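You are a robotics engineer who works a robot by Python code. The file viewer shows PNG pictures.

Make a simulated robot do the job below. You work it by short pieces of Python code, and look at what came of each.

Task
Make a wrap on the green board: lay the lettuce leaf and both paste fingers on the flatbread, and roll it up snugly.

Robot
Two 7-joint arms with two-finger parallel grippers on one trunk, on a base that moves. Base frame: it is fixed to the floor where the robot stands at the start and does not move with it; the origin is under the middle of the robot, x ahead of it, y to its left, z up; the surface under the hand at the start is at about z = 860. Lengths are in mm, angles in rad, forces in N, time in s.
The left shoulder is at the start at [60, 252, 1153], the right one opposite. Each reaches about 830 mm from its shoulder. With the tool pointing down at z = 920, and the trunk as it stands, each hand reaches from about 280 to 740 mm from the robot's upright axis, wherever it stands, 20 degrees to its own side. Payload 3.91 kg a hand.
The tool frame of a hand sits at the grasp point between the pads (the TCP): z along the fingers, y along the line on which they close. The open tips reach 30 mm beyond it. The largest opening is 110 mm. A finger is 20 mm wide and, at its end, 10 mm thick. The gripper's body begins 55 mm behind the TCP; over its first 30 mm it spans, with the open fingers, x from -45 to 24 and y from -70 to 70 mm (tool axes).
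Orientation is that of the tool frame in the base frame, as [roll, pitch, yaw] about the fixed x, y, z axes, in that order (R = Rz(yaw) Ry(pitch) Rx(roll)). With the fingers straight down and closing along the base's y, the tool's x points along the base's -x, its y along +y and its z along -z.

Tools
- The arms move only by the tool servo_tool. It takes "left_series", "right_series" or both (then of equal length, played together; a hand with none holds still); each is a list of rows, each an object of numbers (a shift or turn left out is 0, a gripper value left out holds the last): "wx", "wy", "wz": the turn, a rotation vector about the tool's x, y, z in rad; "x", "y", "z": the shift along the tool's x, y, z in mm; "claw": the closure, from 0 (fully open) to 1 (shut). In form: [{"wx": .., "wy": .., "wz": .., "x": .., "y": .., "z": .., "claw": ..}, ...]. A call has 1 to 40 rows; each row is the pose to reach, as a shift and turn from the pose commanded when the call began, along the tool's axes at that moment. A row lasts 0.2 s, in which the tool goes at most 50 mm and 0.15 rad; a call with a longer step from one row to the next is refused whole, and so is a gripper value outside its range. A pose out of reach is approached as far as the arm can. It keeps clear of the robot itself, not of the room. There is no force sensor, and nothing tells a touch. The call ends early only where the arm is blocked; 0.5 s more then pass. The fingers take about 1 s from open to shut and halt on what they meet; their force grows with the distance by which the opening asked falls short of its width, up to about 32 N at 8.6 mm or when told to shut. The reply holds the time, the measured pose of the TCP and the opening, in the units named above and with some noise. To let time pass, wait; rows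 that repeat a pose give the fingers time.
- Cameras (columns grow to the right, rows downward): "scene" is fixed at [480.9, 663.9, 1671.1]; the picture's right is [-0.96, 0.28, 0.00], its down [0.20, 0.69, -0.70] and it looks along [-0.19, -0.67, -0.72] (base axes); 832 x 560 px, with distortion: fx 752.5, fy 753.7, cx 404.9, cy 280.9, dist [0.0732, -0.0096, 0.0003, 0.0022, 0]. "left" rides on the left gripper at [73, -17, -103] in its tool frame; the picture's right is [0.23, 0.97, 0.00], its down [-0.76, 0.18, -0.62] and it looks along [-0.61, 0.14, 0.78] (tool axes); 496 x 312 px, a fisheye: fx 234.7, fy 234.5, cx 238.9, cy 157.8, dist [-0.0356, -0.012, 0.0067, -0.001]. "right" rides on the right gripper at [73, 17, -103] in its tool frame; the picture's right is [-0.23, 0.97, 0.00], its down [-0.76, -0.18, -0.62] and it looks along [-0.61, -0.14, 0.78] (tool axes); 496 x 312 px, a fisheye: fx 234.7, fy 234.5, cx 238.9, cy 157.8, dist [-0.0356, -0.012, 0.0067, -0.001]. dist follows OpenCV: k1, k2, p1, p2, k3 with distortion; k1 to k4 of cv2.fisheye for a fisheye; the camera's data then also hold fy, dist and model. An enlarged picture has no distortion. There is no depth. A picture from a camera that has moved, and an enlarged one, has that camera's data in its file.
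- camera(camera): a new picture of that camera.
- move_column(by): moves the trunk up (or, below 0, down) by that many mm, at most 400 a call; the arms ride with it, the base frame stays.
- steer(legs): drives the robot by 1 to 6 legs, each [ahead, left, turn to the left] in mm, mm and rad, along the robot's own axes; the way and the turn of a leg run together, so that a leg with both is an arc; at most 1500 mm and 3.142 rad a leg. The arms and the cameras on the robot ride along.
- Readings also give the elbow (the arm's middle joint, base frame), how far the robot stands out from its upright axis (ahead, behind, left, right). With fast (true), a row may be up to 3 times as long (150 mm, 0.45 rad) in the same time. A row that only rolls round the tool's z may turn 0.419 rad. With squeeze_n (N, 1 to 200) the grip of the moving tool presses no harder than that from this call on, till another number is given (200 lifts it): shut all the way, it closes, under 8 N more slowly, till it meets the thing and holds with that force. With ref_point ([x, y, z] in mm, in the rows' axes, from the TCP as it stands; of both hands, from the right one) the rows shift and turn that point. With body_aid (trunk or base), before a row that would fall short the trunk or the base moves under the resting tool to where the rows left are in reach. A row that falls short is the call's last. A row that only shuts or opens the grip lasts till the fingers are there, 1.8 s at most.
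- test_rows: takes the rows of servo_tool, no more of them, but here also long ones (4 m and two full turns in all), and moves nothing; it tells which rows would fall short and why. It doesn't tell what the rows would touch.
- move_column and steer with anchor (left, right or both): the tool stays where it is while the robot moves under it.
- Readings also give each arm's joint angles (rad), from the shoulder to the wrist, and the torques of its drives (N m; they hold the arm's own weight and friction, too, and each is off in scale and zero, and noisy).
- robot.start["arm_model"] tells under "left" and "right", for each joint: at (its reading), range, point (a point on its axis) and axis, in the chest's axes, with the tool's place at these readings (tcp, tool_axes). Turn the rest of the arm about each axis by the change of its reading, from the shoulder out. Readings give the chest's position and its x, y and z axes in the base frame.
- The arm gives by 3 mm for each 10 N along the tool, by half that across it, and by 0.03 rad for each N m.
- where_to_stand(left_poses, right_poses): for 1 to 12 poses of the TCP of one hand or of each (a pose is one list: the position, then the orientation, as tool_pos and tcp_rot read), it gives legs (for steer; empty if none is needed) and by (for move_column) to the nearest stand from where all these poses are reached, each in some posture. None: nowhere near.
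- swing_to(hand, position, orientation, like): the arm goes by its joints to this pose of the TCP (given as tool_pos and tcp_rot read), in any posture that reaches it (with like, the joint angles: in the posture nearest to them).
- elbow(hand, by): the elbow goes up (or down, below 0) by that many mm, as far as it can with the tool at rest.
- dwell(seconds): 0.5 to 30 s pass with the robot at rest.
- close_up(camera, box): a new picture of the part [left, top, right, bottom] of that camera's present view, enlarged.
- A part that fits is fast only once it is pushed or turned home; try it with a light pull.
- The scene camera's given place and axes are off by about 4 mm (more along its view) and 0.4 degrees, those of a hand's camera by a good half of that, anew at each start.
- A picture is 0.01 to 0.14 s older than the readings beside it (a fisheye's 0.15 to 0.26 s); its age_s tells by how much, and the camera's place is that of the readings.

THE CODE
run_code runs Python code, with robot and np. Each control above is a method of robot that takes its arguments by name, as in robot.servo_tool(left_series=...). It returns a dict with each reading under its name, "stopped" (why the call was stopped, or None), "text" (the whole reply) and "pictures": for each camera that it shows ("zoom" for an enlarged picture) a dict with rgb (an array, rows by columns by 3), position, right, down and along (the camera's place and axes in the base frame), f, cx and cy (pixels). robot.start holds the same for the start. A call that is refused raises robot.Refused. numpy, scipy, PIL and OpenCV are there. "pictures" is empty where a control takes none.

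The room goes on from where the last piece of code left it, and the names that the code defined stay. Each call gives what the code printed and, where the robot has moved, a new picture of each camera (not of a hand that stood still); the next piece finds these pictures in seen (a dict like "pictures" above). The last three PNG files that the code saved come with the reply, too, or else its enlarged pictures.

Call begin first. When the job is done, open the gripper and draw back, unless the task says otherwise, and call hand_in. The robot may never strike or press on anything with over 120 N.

Request:
begin()

```text
The code runs in /workdir/runs/start0.
time_s: 0.0
left_tool_pos: [254.2, 444.8, 1197.4]
left_tcp_rot: [-3.141, 0.001, 3.141]
left_opening: 109.8
left_joint angles: [1.115, 2.187, -0.201, 2.138, 2.279, -1.738, 0.353]
left_joint torques: [1.93, 8.22, 4.06, -5.07, 0.01, -0.05, 0.01]
left_elbow: [-33.4, 528.5, 1318.7]
right_tool_pos: [403.3, -155.9, 1202.5]
right_tcp_rot: [-3.141, 0.001, -3.14]
right_opening: 109.9
right_joint angles: [2.346, 0.62, -1.222, 1.866, -1.117, 1.984, -1.749]
right_joint torques: [21.14, 0.5, 5.17, -4.71, 0.12, 0.02, -0.02]
right_elbow: [327.0, -421.5, 1256.6]
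trunk travel left (down, up): [-415.0, 99.0]
robot x, y, heading: [2.0, 4.7, 0.001]
stands out: [449.0, 285.0, 605.0, 494.0]
chest position: [42.1, -0.0, 1161.2]
chest axes: [[0.9045, 0.0, -0.4264], [0.0, 1.0, 0.0], [0.4264, 0.0, 0.9045]]
at 0 s; pictures: scene, right, left
```

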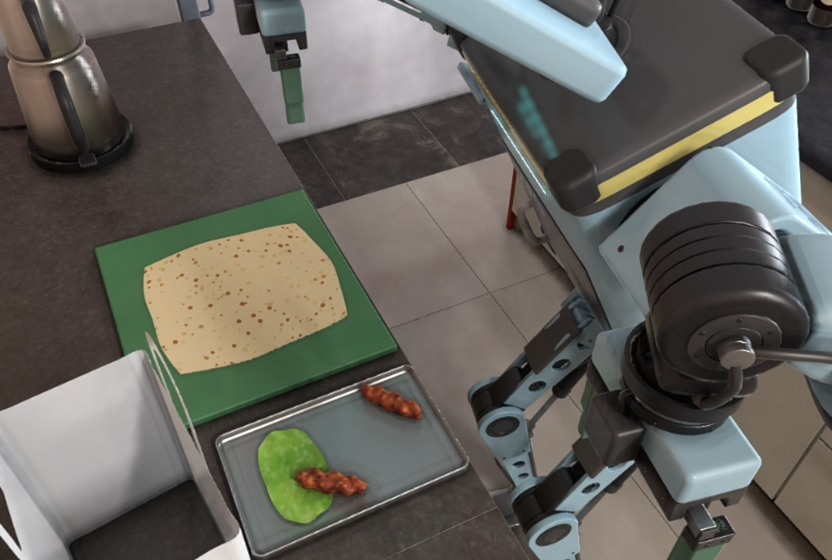

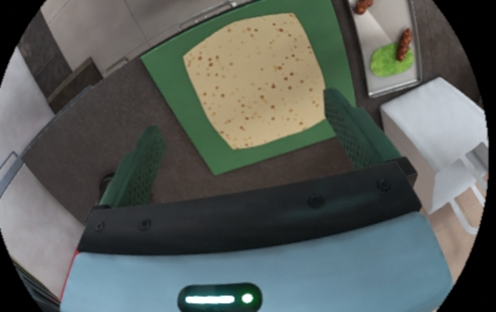

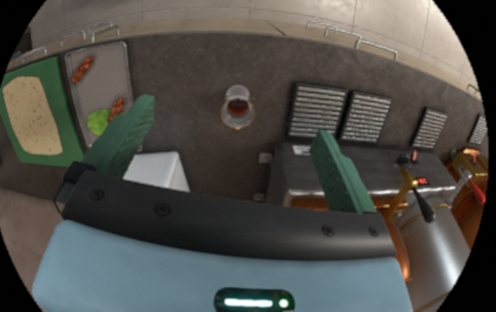

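```python
print(robot.start.keys())
for k,v in robot.start['pictures'].items():
    print(k,{a:b for a,b in v.items() if a!='rgb'})
print(robot.start['arm_model'])
print(robot.start['text'])
r=robot.close_up(camera='scene',box=[80,170,420,440])
z1=r['pictures']['zoom']
r=robot.close_up(camera='scene',box=[200,350,490,560])
z2=r['pictures']['zoom']
print({a:b for a,b in z2.items() if a!='rgb'}, z2['rgb'].shape)
```

```text
dict_keys(['stopped', 'text', 'time_s', 'left_tool_pos', 'left_tcp_rot', 'left_opening', 'left_joint angles', 'left_joint torques', 'left_elbow', 'right_tool_pos', 'right_tcp_rot', 'right_opening', 'right_joint angles', 'right_joint torques', 'right_elbow', 'trunk travel left (down, up)', 'robot x, y, heading', 'stands out', 'chest position', 'chest axes', 'pictures', 'arm_model'])
scene {'position': array([ 480.9,  663.9, 1671.1]), 'right': array([-0.9613,  0.2755,  0.    ]), 'down': array([ 0.1972,  0.6881, -0.6983]), 'along': array([-0.1924, -0.6712, -0.7158]), 'f': 752.5, 'cx': 404.9, 'cy': 280.9, 'fy': 753.7, 'dist': array([ 0.0732, -0.0096,  0.0003,  0.0022,  0.    ]), 'model': 'radial', 'age_s': 0.058}
right {'position': array([ 330.8, -137.1, 1305. ]), 'right': array([ 2.266e-01,  9.740e-01, -2.000e-04]), 'down': array([ 0.761 , -0.177 ,  0.6241]), 'along': array([ 0.6078, -0.1415, -0.7813]), 'f': 234.7, 'cx': 238.9, 'cy': 157.8, 'fy': 234.5, 'dist': array([-0.0356, -0.012 ,  0.0067, -0.001 ]), 'model': 'fisheye', 'age_s': 0.213}
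left {'position': array([ 181.8,  427.6, 1301.9]), 'right': array([-2.271e-01,  9.739e-01, -1.000e-04]), 'down': array([0.7617, 0.1776, 0.6232]), 'along': array([ 0.6069,  0.1414, -0.7821]), 'f': 234.7, 'cx': 238.9, 'cy': 157.8, 'fy': 234.5, 'dist': array([-0.0356, -0.012 ,  0.0067, -0.001 ]), 'model': 'fisheye', 'age_s': 0.166}
{'left': {'at': [1.11457, 2.18672, -0.20001, 2.13733, 2.27923, -1.73835, 0.35308], 'range': [[-1.15192, 2.96706], [-0.40143, 2.56563], [-2.56563, 2.56563], [0.03491, 2.51327], [-2.86234, 2.86234], [-2.00713, 2.00713], [-3.00197, 3.00197]], 'point': [[20.0, 182.0, 0.0], [20.0, 252.0, 0.0], [-31.8, 333.5, 25.4], [-135.3, 527.1, 108.9], [-63.8, 516.1, 182.0], [96.1, 444.8, 296.0], [119.5, 444.7, 246.2]], 'axis': [[0.0, -1.0, 0.0], [0.4405, 0.0, 0.8978], [0.5186, -0.8163, -0.2545], [0.6306, 0.5661, -0.5308], [-0.7655, 0.3413, -0.5455], [-0.3133, -0.9382, -0.1472], [-0.4265, 0.0005, 0.9045]], 'slides': [False, False, False, False, False, False, False], 'tcp': [177.1, 444.7, 124.1], 'tool_axes': [[-0.9045, 0.0004, -0.4265], [0.0005, 1.0, -0.0003], [0.4265, -0.0005, -0.9045]]}, 'right': {'at': [2.34555, 0.61977, -1.22208, 1.86646, -1.11649, 1.98479, -1.74847], 'range': [[-1.15192, 2.96706], [-0.40143, 2.56563], [-2.56563, 2.56563], [0.03491, 2.51327], [-2.86234, 2.86234], [-2.00713, 2.00713], [-3.00197, 3.00197]], 'point': [[20.0, -182.0, 0.0], [20.0, -252.0, 0.0], [78.1, -310.0, 56.9], [218.1, -422.3, 208.3], [233.7, -343.8, 272.7], [228.5, -155.5, 363.1], [251.9, -155.5, 313.3]], 'axis': [[0.0, -1.0, 0.0], [0.6995, 0.0, -0.7146], [0.5817, -0.5808, 0.5694], [-0.7993, -0.2781, 0.5328], [-0.025, 0.9011, 0.4329], [-0.8903, 0.1769, -0.4196], [0.4263, 0.0001, -0.9046]], 'slides': [False, False, False, False, False, False, False], 'tcp': [309.5, -155.5, 191.2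], 'tool_axes': [[-0.9046, 0.0001, -0.4263], [0.0001, 1.0, 0.0001], [0.4263, 0.0001, -0.9046]]}}
time_s: 0.0
left_tool_pos: [254.2, 444.8, 1197.4]
left_tcp_rot: [-3.141, 0.001, 3.141]
left_opening: 109.8
left_joint angles: [1.115, 2.187, -0.201, 2.138, 2.279, -1.738, 0.353]
left_joint torques: [1.93, 8.22, 4.06, -5.07, 0.01, -0.05, 0.01]
left_elbow: [-33.4, 528.5, 1318.7]
right_tool_pos: [403.3, -155.9, 1202.5]
right_tcp_rot: [-3.141, 0.001, -3.14]
right_opening: 109.9
right_joint angles: [2.346, 0.62, -1.222, 1.866, -1.117, 1.984, -1.749]
right_joint torques: [21.14, 0.5, 5.17, -4.71, 0.12, 0.02, -0.02]
right_elbow: [327.0, -421.5, 1256.6]
trunk travel left (down, up): [-415.0, 99.0]
robot x, y, heading: [2.0, 4.7, 0.001]
stands out: [449.0, 285.0, 605.0, 494.0]
chest position: [42.1, -0.0, 1161.2]
chest axes: [[0.9045, 0.0, -0.4264], [0.0, 1.0, 0.0], [0.4264, 0.0, 0.9045]]
{'position': array([ 480.9,  663.9, 1671.1]), 'right': array([-0.9613,  0.2755,  0.    ]), 'down': array([ 0.1972,  0.6881, -0.6983]), 'along': array([-0.1924, -0.6712, -0.7158]), 'f': 2045.0, 'cx': 577.9, 'cy': -186.6, 'age_s': 0.058} (563, 832, 3)
at 0 s; pictures: 002_zoom.png, 003_zoom.png
```

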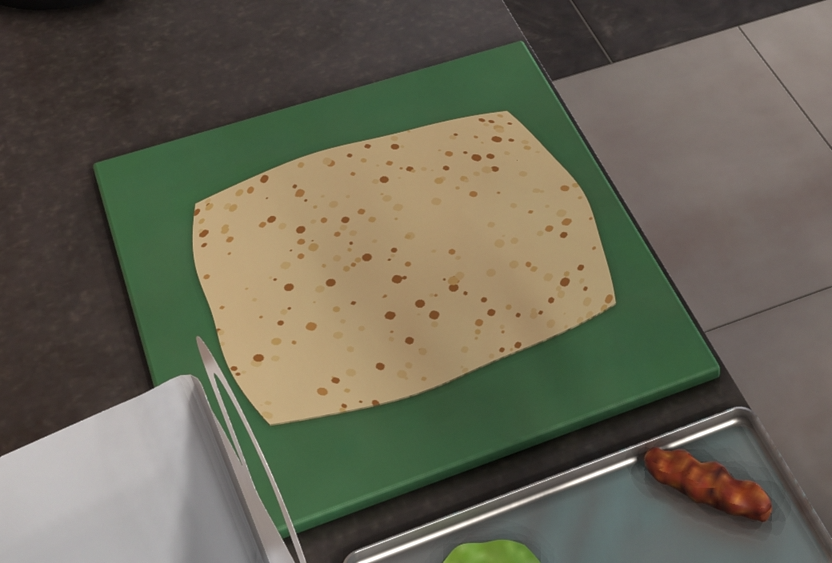

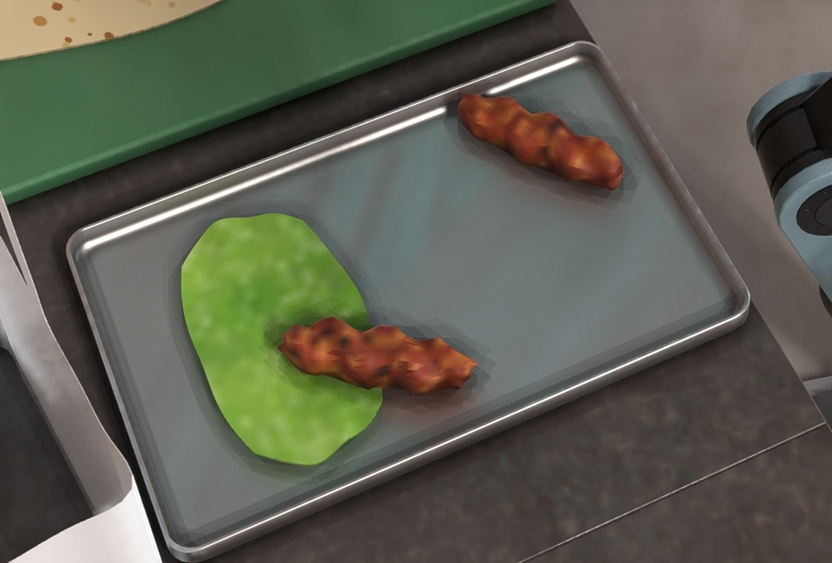

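```python
import cv2
from PIL import Image, ImageDraw
from scipy.spatial.transform import Rotation as Rot
def axes(p):
    return np.stack([p['right'],p['down'],p['along']],0)
def proj(p,P):
    P=np.asarray(P,float); sh=P.shape[:-1]
    Q=(P.reshape(-1,3)-p['position'])@axes(p).T
    x=Q[:,0]/Q[:,2]; y=Q[:,1]/Q[:,2]
    m=p.get('model'); fy=p.get('fy',p['f'])
    if m=='fisheye':
        r=np.hypot(Q[:,0],Q[:,1]); th=np.arctan2(r,Q[:,2]); k=p['dist']
        td=th*(1+k[0]*th**2+k[1]*th**4+k[2]*th**6+k[3]*th**8)
        x=Q[:,0]/np.maximum(r,1e-9)*td; y=Q[:,1]/np.maximum(r,1e-9)*td
    elif m=='radial':
        k1,k2,p1,p2,k3=p['dist']; r2=x*x+y*y
        s=1+k1*r2+k2*r2**2+k3*r2**3
        x,y=x*s+2*p1*x*y+p2*(r2+2*x*x), y*s+p1*(r2+2*y*y)+2*p2*x*y
    return np.stack([p['f']*x+p['cx'],fy*y+p['cy']],-1).reshape(sh+(2,))
def ray(p,uv):
    m=p.get('model'); fy=p.get('fy',p['f'])
    K=np.array([[p['f'],0,p['cx']],[0,fy,p['cy']],[0,0,1]])
    u=np.array(uv,float).reshape(1,1,2)
    if m=='fisheye': x,y=cv2.fisheye.undistortPoints(u,K,np.array(p['dist'],float))[0,0]
    elif m=='radial': x,y=cv2.undistortPoints(u,K,np.array(p['dist'],float))[0,0]
    else: x,y=(uv[0]-p['cx'])/p['f'],(uv[1]-p['cy'])/fy
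    d=np.array([x,y,1])@axes(p); return d/np.linalg.norm(d)
def onz(p,uv,z):
    d=ray(p,uv); return p['position']+d*(z-p['position'][2])/d[2]
def tri(obs):
    A=np.zeros((3,3));b=np.zeros(3)
    for p,uv in obs:
        d=ray(p,uv);M=np.eye(3)-np.outer(d,d);A+=M;b+=M@p['position']
    X=np.linalg.solve(A,b)
    return X,[round(float(np.linalg.norm(np.cross(X-p['position'],ray(p,uv)))),1) for p,uv in obs]
def top(p,z,xr=(250,700),yr=(-350,350),s=1.5,grid=50,name=None):
    # picture: up = +x, right = -y
    xs=np.arange(xr[1],xr[0],-1/s); ys=np.arange(yr[1],yr[0],-1/s)
    X,Y=np.meshgrid(xs,ys,indexing='ij')
    uv=proj(p,np.stack([X,Y,np.full_like(X,z)],-1)).astype(np.float32)
    im=cv2.remap(p['rgb'],uv[...,0],uv[...,1],cv2.INTER_CUBIC)
    I=Image.fromarray(im);d=ImageDraw.Draw(I,'RGBA')
    if grid:
        for x in range(int(np.ceil(xr[0]/grid))*grid,int(xr[1])+1,grid):
            r=(xr[1]-x)*s; d.line([(0,r),(I.width,r)],fill=(0,255,255,70)); d.text((2,r+1),str(x),fill=(255,255,0,255))
        for y in range(int(np.ceil(yr[0]/grid))*grid,int(yr[1])+1,grid):
            c=(yr[1]-y)*s; d.line([(c,0),(c,I.height)],fill=(0,255,255,70)); d.text((c+2,2),str(y),fill=(255,255,0,255))
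    if name: I.save(name)
    return I
S=robot.start['pictures']
top(S['scene'],865,xr=(200,750),yr=(-450,450),s=1.3,name='t1.png')
top(S['right'],865,xr=(200,750),yr=(-450,450),s=1.3,name='t2.png')
top(S['left'],865,xr=(200,750),yr=(-250,650),s=1.3,name='t3.png')
```

```text
at 0 s; pictures: t1.png, t2.png, t3.png
```

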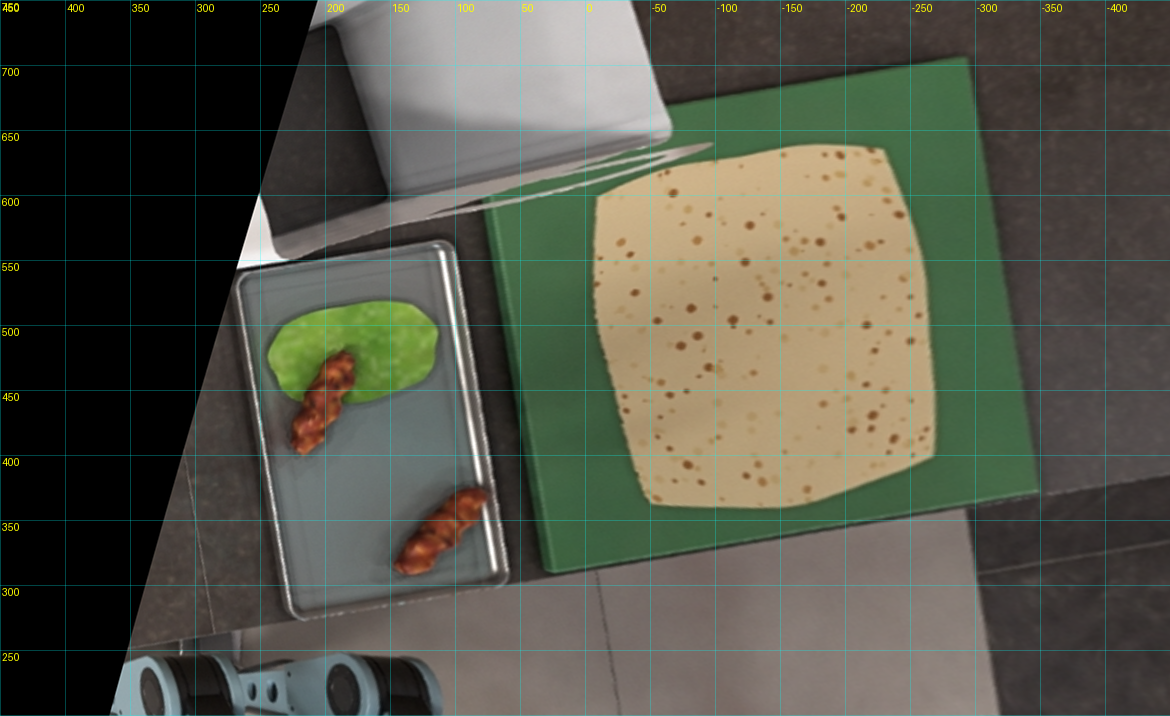

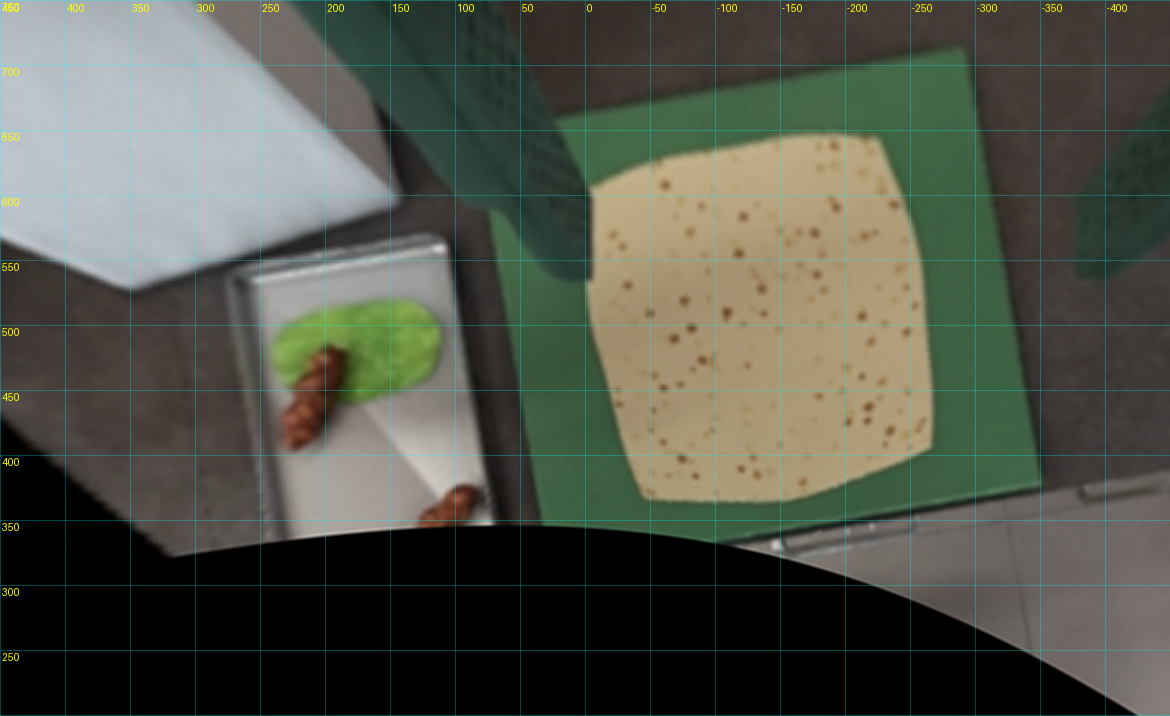

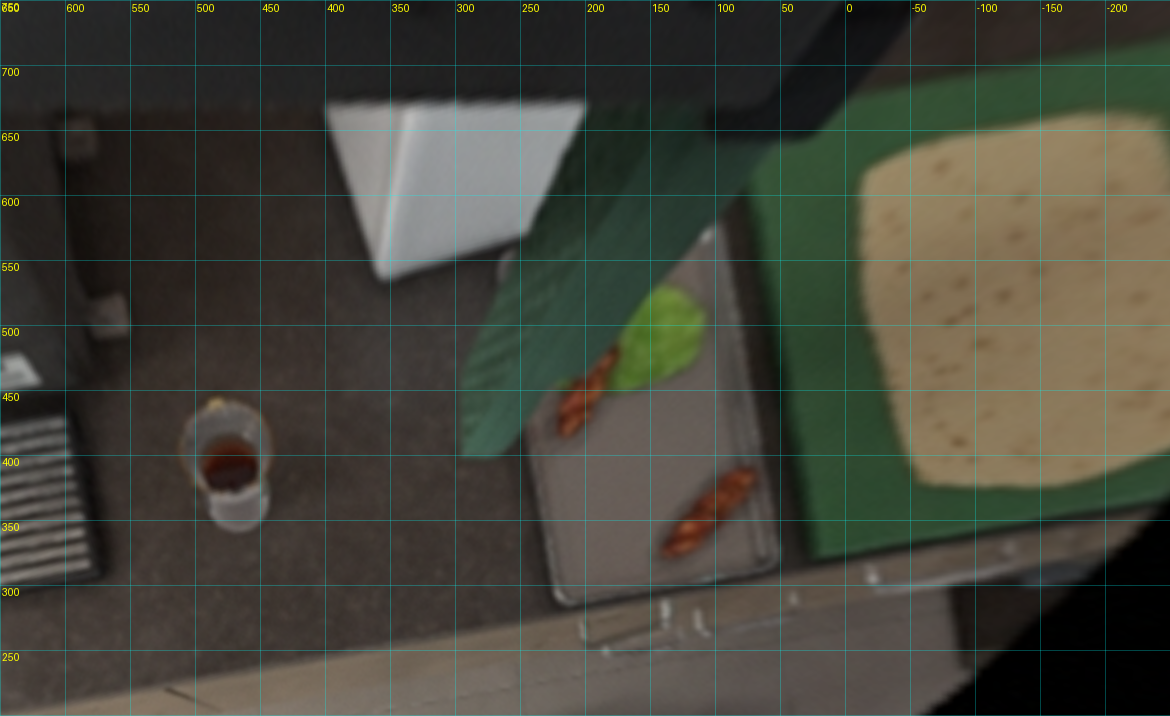

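```python
def Rrpy(r): return Rot.from_euler('xyz',r).as_matrix()
def rpy(R): return Rot.from_matrix(R).as_euler('xyz')
R0=np.diag([-1.,1,-1])
def Rz(a): return Rot.from_rotvec([0,0,a]).as_matrix()
def Ry(a): return Rot.from_rotvec([0,a,0]).as_matrix()
def Rx(a): return Rot.from_rotvec([a,0,0]).as_matrix()
D=np.pi/180
last=robot.start
cmd={h:[np.array(last[h+'_tool_pos'],float),R0.copy()] for h in('left','right')}
def meas(h,r=None):
    r=r or last
    return np.array(r[h+'_tool_pos'],float),Rrpy(r[h+'_tcp_rot'])
def sync(h): cmd[h]=list(meas(h))
def rep(r=None,hs=('left','right')):
    r=r or last
    for h in hs:
        p,R=meas(h,r)
        print(h,'pos',p.round(1),'err',(p-cmd[h][0]).round(1),'rerr',Rot.from_matrix(R@cmd[h][1].T).as_rotvec().round(3),'open',r[h+'_opening'],'q',np.round(r[h+'_joint angles'],2))
    if r['stopped']: print('STOPPED',r['stopped'])
def row(h,p,R,claw=None):
    p0,Rc=cmd[h]
    d=Rc.T@(np.asarray(p,float)-p0); w=Rot.from_matrix(Rc.T@R).as_rotvec()
    o=dict(x=d[0],y=d[1],z=d[2],wx=w[0],wy=w[1],wz=w[2])
    if claw is not None:o['claw']=claw
    return {k:float(v) for k,v in o.items()}
def interp(p0,R0_,p1,R1,n):
    w=Rot.from_matrix(R0_.T@R1).as_rotvec()
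    return [(p0+(np.asarray(p1,float)-p0)*t,R0_@Rot.from_rotvec(w*t).as_matrix()) for t in np.arange(1,n+1)/n]
def play(paths,claws=None,**kw):
    # paths: {hand:[(p,R),..]} equal lengths; claws {hand: value or list}
    global last
    n=len(next(iter(paths.values())))
    for i0 in range(0,n,40):
        a={}
        for h,pl in paths.items():
            c=(claws or {}).get(h)
            a[h+'_series']=[row(h,p,R,(c[i0+i] if isinstance(c,(list,np.ndarray)) else c)) for i,(p,R) in enumerate(pl[i0:i0+40])]
        last=robot.servo_tool(**a,**kw)
        for h,pl in paths.items():
            p,R=pl[i0:i0+40][-1]; cmd[h]=[np.array(p,float),R.copy()]
        if last['stopped']:
            print('STOPPED:',last['stopped']);print(last['text'])
            for h in paths: sync(h)
            return last
    return last
def nsteps(h,p,R,v,w):
    p0,Rc=cmd[h]
    return max(1,int(np.ceil(np.linalg.norm(np.asarray(p)-p0)/v)),int(np.ceil(Rot.from_matrix(Rc.T@R).magnitude()/w)))
def go(h,p=None,R=None,claw=None,v=30,w=0.12,hold=0,**kw):
    p=cmd[h][0] if p is None else np.asarray(p,float); R=cmd[h][1] if R is None else R
    pl=interp(*cmd[h],p,R,nsteps(h,p,R,v,w)); pl+= [pl[-1]]*hold
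    return play({h:pl},{h:claw},**kw)
def go2(L,Rr,claws=None,v=30,w=0.12,hold=0,**kw):
    T={'left':L,'right':Rr}
    n=max(nsteps(h,*T[h],v,w) for h in T)
    P={h:interp(*cmd[h],*T[h],n) for h in T}
    for h in P: P[h]+=[P[h][-1]]*hold
    return play(P,claws,**kw)
def test(h,poses):
    r=robot.test_rows(**{h+'_series':[row(h,p,R) for p,R in poses]}); return r['text']
def zoom(cam,box,name=None):
    z=robot.close_up(camera=cam,box=[int(b) for b in box])['pictures']['zoom']
    if name: Image.fromarray(z['rgb']).save(name)
    return z
def cam(c): return robot.camera(camera=c)['pictures'][c]
def zat(c,P,half=60,name=None,asp=0.7):
    p=cam(c); u,v=proj(p,np.array(P,float)); H,W=p['rgb'].shape[:2]
    l=np.clip(u-half,0,W-2*half); t=np.clip(v-half*asp,0,H-2*half*asp)
    return zoom(c,[l,t,l+2*half,t+2*half*asp],name)
print(test('left',[(np.array([340,200,1100.]),R0)]))
print(test('left',[(np.array([340,200,1100.]),R0),(np.array([400,180,1000.]),R0),(np.array([480,180,895.]),R0),(np.array([480,180,1000.]),R0),(np.array([440,-120,1000.]),R0),(np.array([440,-120,900.]),R0)]))
```

```text
every row is in reach
left hand would fall short: row 5, 6 (row 5: joint 2 at its end (1 is at the shoulder); short by 251.0 mm and 0.0 rad; another posture of the arm reaches the last pose; with body_aid the robot looks for a place from which the rows are in reach)
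at 0 s; pictures: scene
```

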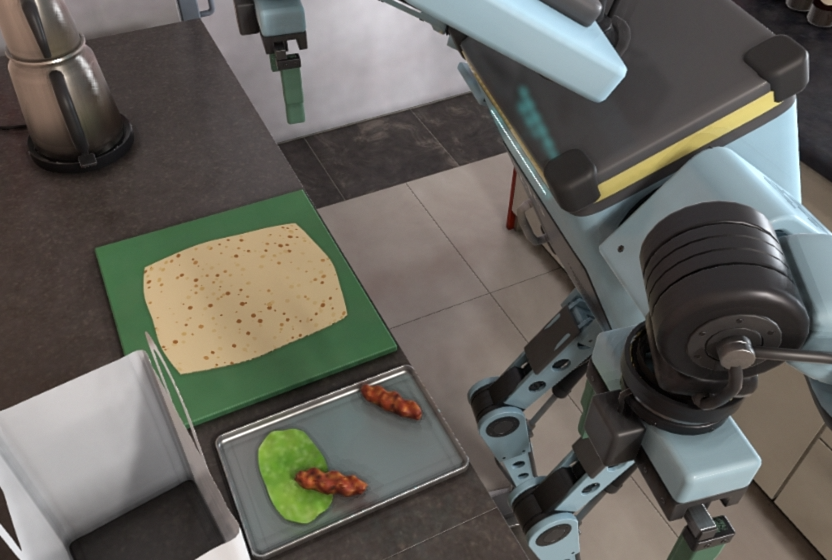

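```python
r=go2((np.array([340,200,1080.]),R0),(np.array([390,-160,1080.]),R0))
rep()
A={c:cam(c) for c in('left','right')}
zl=zat('left',[420,170,865],half=110,name='a.png')
zr=zat('right',[480,-140,870],half=150,name='b.png')
```

```text
left pos [ 339.5  199.5 1081.6] err [-0.5 -0.5  1.6] rerr [ 0.001 -0.001 -0.001] open 109.8 q [-0.06  2.42  0.8   2.33  2.19 -1.17  1.17]
right pos [ 389.1 -159.3 1082.3] err [-0.9  0.7  2.3] rerr [-0.001 -0.001  0.002] open 109.9 q [ 2.24  0.74 -1.44  2.13 -1.27  1.71 -1.72]
at 2 s; pictures: scene, right, left, a.png, b.png
```

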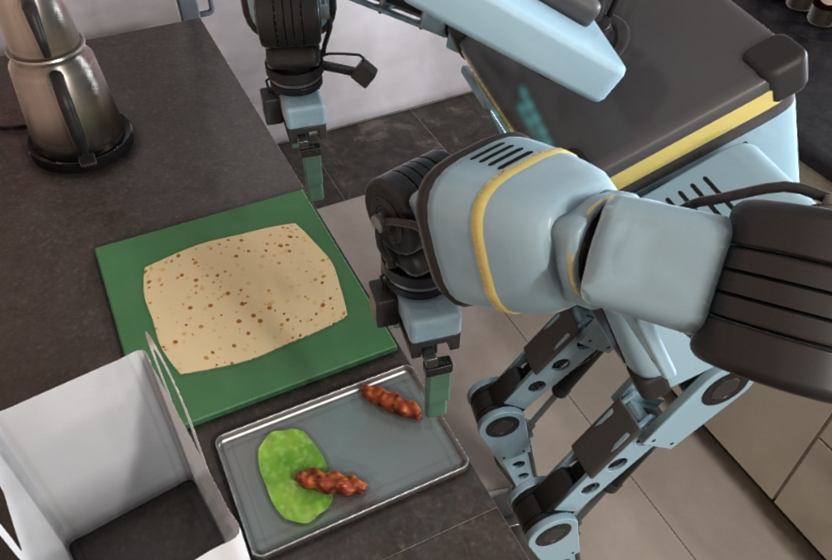

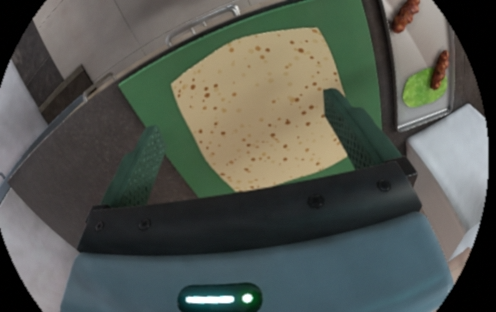

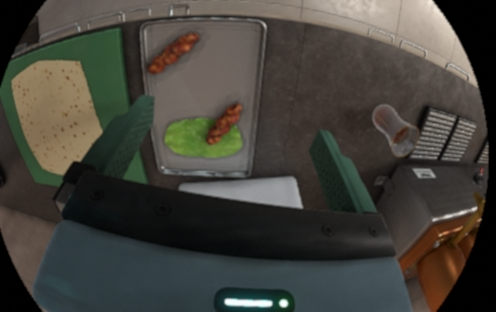

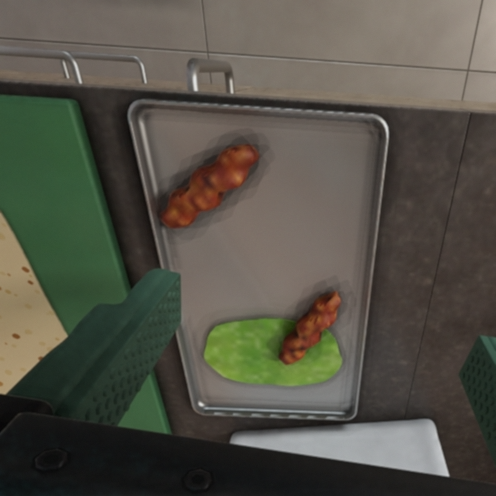

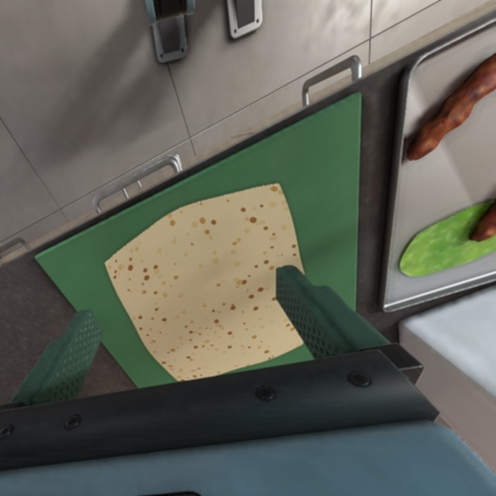

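```python
def warp(p,z,xr,yr,s=2):
    return np.array(top(p,z,xr,yr,s,grid=0))
def offs(p,q,z,xr,yr,s=2):
    a=cv2.cvtColor(warp(p,z,xr,yr,s),cv2.COLOR_RGB2GRAY).astype(np.float32)
    b=cv2.cvtColor(warp(q,z,xr,yr,s),cv2.COLOR_RGB2GRAY).astype(np.float32)
    a=cv2.GaussianBlur(a,(0,0),1.5)-cv2.GaussianBlur(a,(0,0),10); b=cv2.GaussianBlur(b,(0,0),1.5)-cv2.GaussianBlur(b,(0,0),10)
    m=15*s; res=cv2.matchTemplate(a,b[m:-m,m:-m],cv2.TM_CCOEFF_NORMED)
    _,mx,_,loc=cv2.minMaxLoc(res)
    return round(mx,2), -(loc[1]-m)/s, -(loc[0]-m)/s
for z in(855,860,865,870,875,880):
    print(z,'scene-right',offs(z1,zr,z,(370,520),(-250,-60)),'r-r0',offs(S['right'],zr,z,(370,520),(-250,-60)), 'tray s-l',offs(z2,zl,z,(440,540),(90,190)))
for i in range(4):
    r=robot.dwell(seconds=0.5); print(r['right_tool_pos'],r['left_tool_pos'],r['right_joint torques'])
top(zl,865,xr=(270,570),yr=(30,300),s=3,name='t1.png')
top(z2,865,xr=(270,570),yr=(30,300),s=3,name='t2.png')
```

```text
855 scene-right (0.57, -10.5, -12.5) r-r0 (0.9, -2.0, 0.0) tray s-l (0.59, -15.0, -0.5)
860 scene-right (0.73, -8.5, -8.0) r-r0 (0.92, -1.0, -0.5) tray s-l (0.83, -14.0, 3.0)
865 scene-right (0.87, -6.5, -3.5) r-r0 (0.94, -0.5, -0.5) tray s-l (0.85, -11.0, 5.5)
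870 scene-right (0.95, -4.5, 1.5) r-r0 (0.95, 0.0, -0.5) tray s-l (0.83, -7.5, 8.0)
875 scene-right (0.95, -2.5, 6.0) r-r0 (0.94, 0.5, -0.5) tray s-l (0.78, -4.0, 10.0)
880 scene-right (0.85, 0.0, 11.0) r-r0 (0.92, 1.5, -0.5) tray s-l (0.72, 0.0, 12.5)
[389.1, -159.2, 1082.5] [339.2, 200.0, 1081.6] [19.81, 0.94, 5.43, -4.16, -0.01, -0.01, -0.04]
[389.2, -159.3, 1082.4] [338.0, 199.2, 1080.3] [20.15, 0.53, 5.35, -3.81, 0.07, 0.03, 0.01]
[389.1, -159.3, 1082.4] [338.0, 199.2, 1080.3] [20.32, 0.34, 5.3, -3.87, 0.1, 0.01, 0.03]
[389.2, -159.3, 1082.4] [338.0, 199.2, 1080.3] [20.71, 0.59, 5.45, -3.92, 0.07, 0.02, -0.02]
at 5 s; pictures: scene, t1.png, t2.png
```

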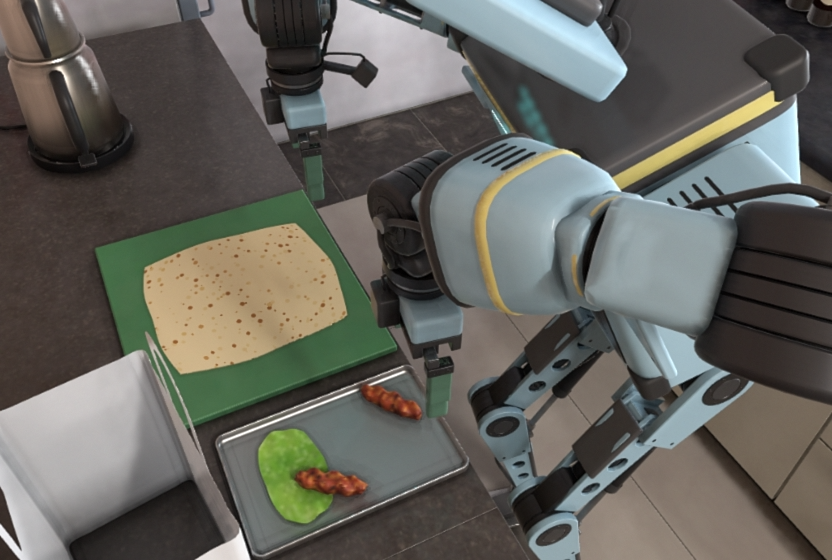

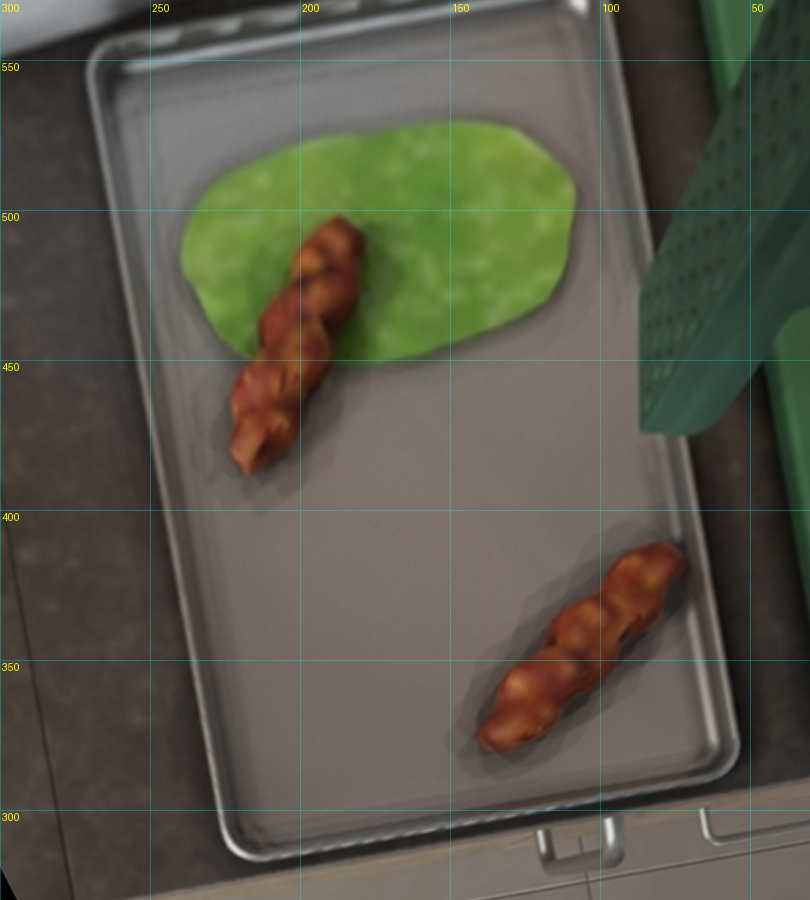

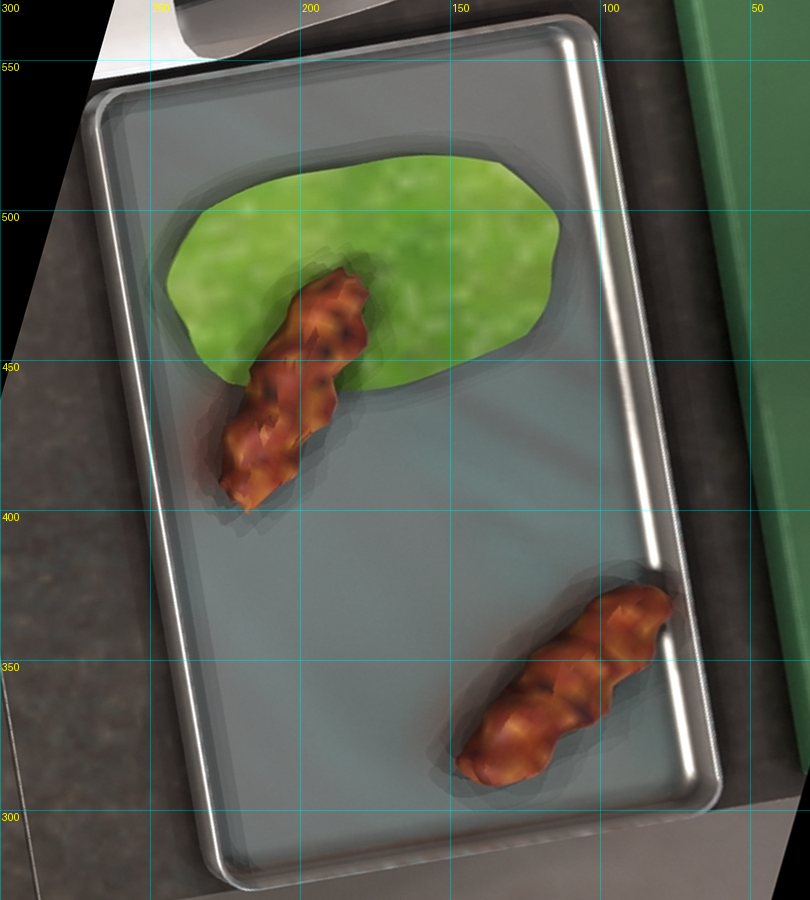

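```python
def shot(c,P,half=100,name=None):
    global last
    p=cam(c); u,v=proj(p,np.array(P,float)); H,W=p['rgb'].shape[:2]
    hv=min(half,H//2)
    l=np.clip(u-half,0,W-2*half); t=np.clip(v-hv,0,H-2*hv)
    r=robot.close_up(camera=c,box=[int(l),int(t),int(l+2*half),int(t+2*hv)])
    z=r['pictures']['zoom']; z['cam']=c
    if c!='scene':
        z['tool']=meas(c,r) if c+'_tool_pos' in r else meas(c)
    if name: Image.fromarray(z['rgb']).save(name)
    return z
print(robot.close_up(camera='scene',box=[100,200,380,400]).keys())
CAL=[]
BC=np.array([500,-135,871.])
CAL.append(shot('scene',BC,130))
for p,R in [((390,-160,1080),R0),((470,-140,1080),R0),((470,-140,1000),R0),((480,-190,1040),Rz(0.8)@R0),((480,-100,1040),Rz(-0.8)@R0),((470,-160,1050),Ry(0.45)@R0)]:
    t=test('right',[(np.array(p,float),R)])
    if 'every' not in t: print(p,t); continue
    go('right',p,R,hold=2); robot.dwell(seconds=0.5); last=robot.dwell(seconds=0.5); rep(hs=['right'])
    CAL.append(shot('right',BC,95))
go('right',(430,-330,1100),R0)
rep()
```

```text
dict_keys(['stopped', 'text', '2.82 times; it has an f, cx and cy of its own', 'pictures'])
right pos [ 389.1 -159.2 1082.4] err [-0.9  0.8  2.4] rerr [-0.001 -0.001  0.002] open 109.9 q [ 2.24  0.74 -1.44  2.13 -1.27  1.71 -1.72]
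right pos [ 468.7 -140.  1079. ] err [-1.3  0.  -1. ] rerr [-0.001 -0.001  0.002] open 109.9 q [ 2.22  0.6  -1.48  1.82 -1.35  1.73 -1.9 ]
right pos [ 469.2 -138.6  998.9] err [-0.8  1.4 -1.1] rerr [-0.001 -0.001  0.002] open 109.9 q [ 2.09  0.62 -1.56  1.88 -1.49  1.61 -1.88]
right pos [ 479.6 -190.2 1040.2] err [-0.4 -0.2  0.2] rerr [ 0.001 -0.003  0.001] open 109.9 q [ 2.13  0.74 -1.51  1.86 -1.44  1.69 -2.8 ]
right pos [ 481.8  -99.1 1039.7] err [ 1.8  0.9 -0.3] rerr [-0.005  0.002 -0.003] open 109.9 q [ 2.22  0.49 -1.58  1.76 -1.38  1.62 -1.07]
right pos [ 469.8 -160.5 1049.3] err [-0.2 -0.5 -0.7] rerr [-0.001  0.001 -0.001] open 109.9 q [ 2.18  0.54 -1.63  1.52 -1.04  1.86 -2.1 ]
left pos [ 337.8  199.2 1080.6] err [-2.2 -0.8  0.6] rerr [-0.001 -0.001 -0.001] open 109.8 q [-0.07  2.42  0.8   2.34  2.19 -1.16  1.17]
right pos [ 429.7 -329.1 1099.1] err [-0.3  0.9 -0.9] rerr [0.001 0.002 0.001] open 109.9 q [ 2.4   1.13 -1.62  1.98 -1.3   1.78 -2.27]
at 23 s; pictures: scene, right, 046_zoom.png, 052_zoom.png, 058_zoom.png
```

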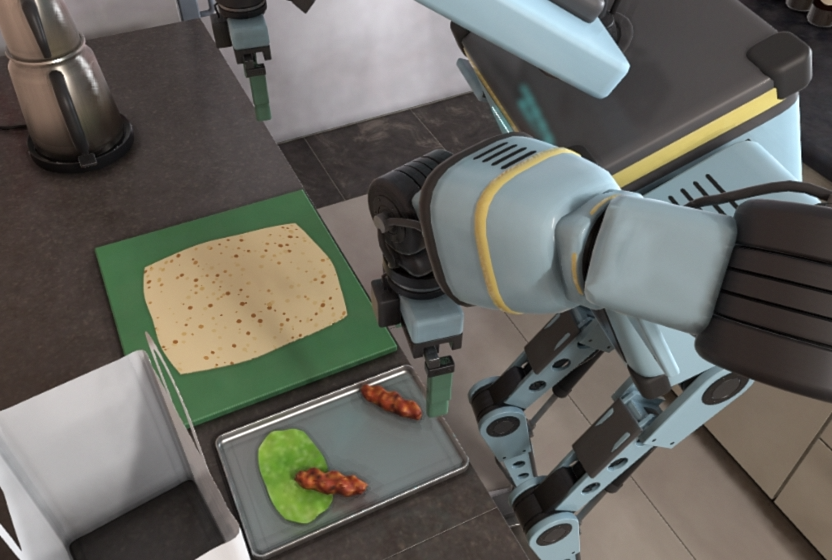

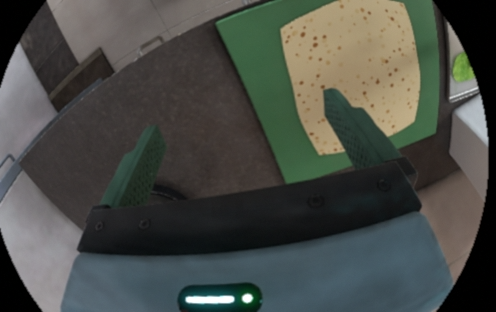

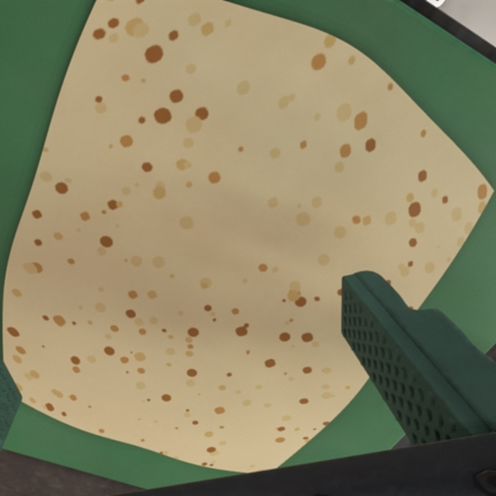

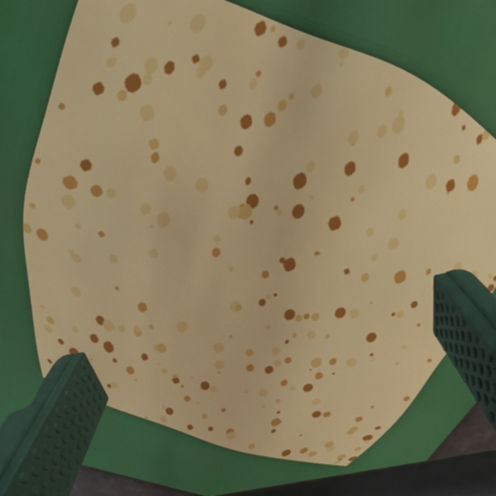

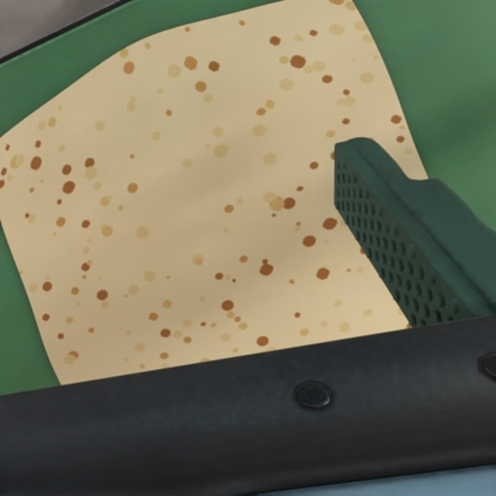

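```python
from scipy.optimize import least_squares
AM=robot.start['arm_model']
def chest(r=None):
    r=r or last
    return np.array(r['chest position'],float),np.array(r['chest axes'],float).T
def fk(h,q,ch=None):
    m=AM[h]; cp,cR=ch or chest()
    R=np.eye(3);t=np.zeros(3);pts=[]
    for i in range(7):
        pt=np.array(m['point'][i]);ax=np.array(m['axis'][i]);ax=ax/np.linalg.norm(ax)
        pts.append(R@pt+t)
        Ri=Rot.from_rotvec(ax*(q[i]-m['at'][i])).as_matrix()
        t=R@(pt-Ri@pt)+t;R=R@Ri
    p=R@np.array(m['tcp'])+t; Rt=R@np.array(m['tool_axes']).T
    return cp+cR@p,cR@Rt,np.array([cp+cR@x for x in pts])
for h in('left','right'):
    p,R,pts=fk(h,last[h+'_joint angles']); print(h,p.round(1),last[h+'_tool_pos'],Rot.from_matrix(R@meas(h)[1].T).as_rotvec().round(3),pts.round(0).tolist(),last[h+'_elbow'])
def ik(h,p,R,q0,ch=None,wq=0.3):
    rg=np.array(AM[h]['range']); q0=np.clip(q0,rg[:,0]+.06,rg[:,1]-.06)
    def f(q):
        a,B,_=fk(h,q,ch); return np.r_[a-p,300*Rot.from_matrix(B@R.T).as_rotvec(),wq*(q-q0)]
    s=least_squares(f,q0,bounds=(rg[:,0]+.05,rg[:,1]-.05)); return s.x,np.linalg.norm(s.fun[:6])
def iks(h,p,R,ch=None,n=25,seed=0):
    rg=np.array(AM[h]['range']);rs=np.random.RandomState(seed);out=[]
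    for i in range(n):
        q,e=ik(h,np.array(p,float),R,rs.uniform(rg[:,0],rg[:,1]),ch,wq=0.05)
        if e<1: out.append((round(float(np.min(np.minimum(q-rg[:,0],rg[:,1]-q))),2),q.round(2).tolist(),fk(h,q,ch)[2][3].round(0).tolist()))
    return sorted(out,reverse=True)
for o in iks('left',(400,100,1000),R0): print(o)
print(last['chest position'],last['chest axes'])
```

```text
left [ 338.8  199.7 1081.7] [337.8, 199.2, 1080.6] [-0. -0. -0.] [[59.0, 182.0, 1156.0], [59.0, 252.0, 1156.0], [95.0, 318.0, 1221.0], [204.0, 457.0, 1377.0], [264.0, 377.0, 1354.0], [339.0, 200.0, 1272.0], [339.0, 200.0, 1217.0]] [205.6, 456.5, 1376.7]
right [ 430.2 -328.6 1099.8] [429.7, -329.1, 1099.1] [ 0.001 -0.002  0.002] [[59.0, -182.0, 1156.0], [59.0, -252.0, 1156.0], [98.0, -342.0, 1172.0], [216.0, -540.0, 1219.0], [299.0, -486.0, 1247.0], [430.0, -329.0, 1290.0], [430.0, -329.0, 1235.0]] [213.5, -542.4, 1218.0]
(0.43, [2.23, 0.56, -1.71, 2.09, -1.41, 1.46, -1.64], [350.0, 403.0, 1219.0])
(0.1, [1.75, 0.5, -1.18, 2.09, -1.64, 1.91, -1.62], [357.0, 389.0, 1089.0])
(0.05, [2.92, 0.16, -2.49, 2.09, -0.78, 0.74, -2.04], [281.0, 289.0, 1403.0])
(0.05, [1.7, 0.49, -1.13, 2.09, -1.67, 1.96, -1.62], [356.0, 384.0, 1077.0])
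(0.05, [1.7, 0.49, -1.13, 2.09, -1.67, 1.96, -1.62], [356.0, 384.0, 1077.0])
(0.05, [1.7, 0.49, -1.13, 2.08, 1.47, -1.96, 1.52], [356.0, 384.0, 1077.0])
(0.05, [1.7, 0.49, -1.13, 2.08, 1.47, -1.96, 1.52], [356.0, 384.0, 1077.0])
[40.8, 0.3, 1164.3] [[0.9068, 0.0001, -0.4215], [-0.0001, 1.0, 0.0], [0.4215, 0.0, 0.9068]]
at 23 s; pictures: none, as the robot has not moved
```

```python
for p,R in [((400,110,1060),R0),((430,80,1060),Rz(-0.6)@R0),((420,100,1050),Rz(-0.6)@Ry(-0.5)@R0),((430,90,1040),Rz(-1.3)@R0),((420,90,1040),Rz(-1.3)@Ry(-0.5)@R0)]:
    t=test('left',[(np.array(p,float),R)])
    if 'every' not in t: print(p,t); continue
    go('left',p,R,hold=2); last=robot.dwell(seconds=1.5); rep(hs=['left'])
    CAL.append(shot('left',BC,95))
go('left',(350,200,1080),R0)
rep()
```

```text
left pos [ 401.2  110.3 1061. ] err [1.2 0.3 1. ] rerr [-0.001 -0.001 -0.001] open 109.8 q [-0.68  2.56  1.4   2.06  1.93 -1.47  1.43]
(430, 80, 1060) left hand would fall short: row 1 (row 1: joint 2 at its end (1 is at the shoulder); short by 38.0 mm and 0.541 rad; another posture of the arm reaches the last pose; with body_aid the robot looks for a place from which the rows are in reach)
left pos [ 420.7   98.7 1050.3] err [ 0.7 -1.3  0.3] rerr [-0.001  0.001  0.002] open 109.8 q [-0.74  2.4   1.41  2.33  1.42 -1.18  1.06]
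(430, 90, 1040) left hand would fall short: row 1 (row 1: joint 2 at its end (1 is at the shoulder); short by 5.0 mm and 0.175 rad; another posture of the arm reaches the last pose; with body_aid the robot looks for a place from which the rows are in reach)
left pos [ 421.3   91.3 1040.8] err [1.3 1.3 0.8] rerr [-0.001  0.001 -0.006] open 109.8 q [-0.82  2.33  1.44  2.18  1.76 -1.02  0.06]
left pos [ 350.8  200.3 1081. ] err [0.8 0.3 1. ] rerr [-0.005 -0.003  0.004] open 109.8 q [-0.45  2.25  1.29  2.29  2.04 -1.49  1.33]
right pos [ 429.5 -328.7 1099.3] err [-0.5  1.3 -0.7] rerr [0.003 0.    0.001] open 109.9 q [ 2.47  1.13 -1.65  1.98 -1.26  1.79 -2.27]
at 36 s; pictures: scene, left, 065_zoom.png, 071_zoom.png, 077_zoom.png
```

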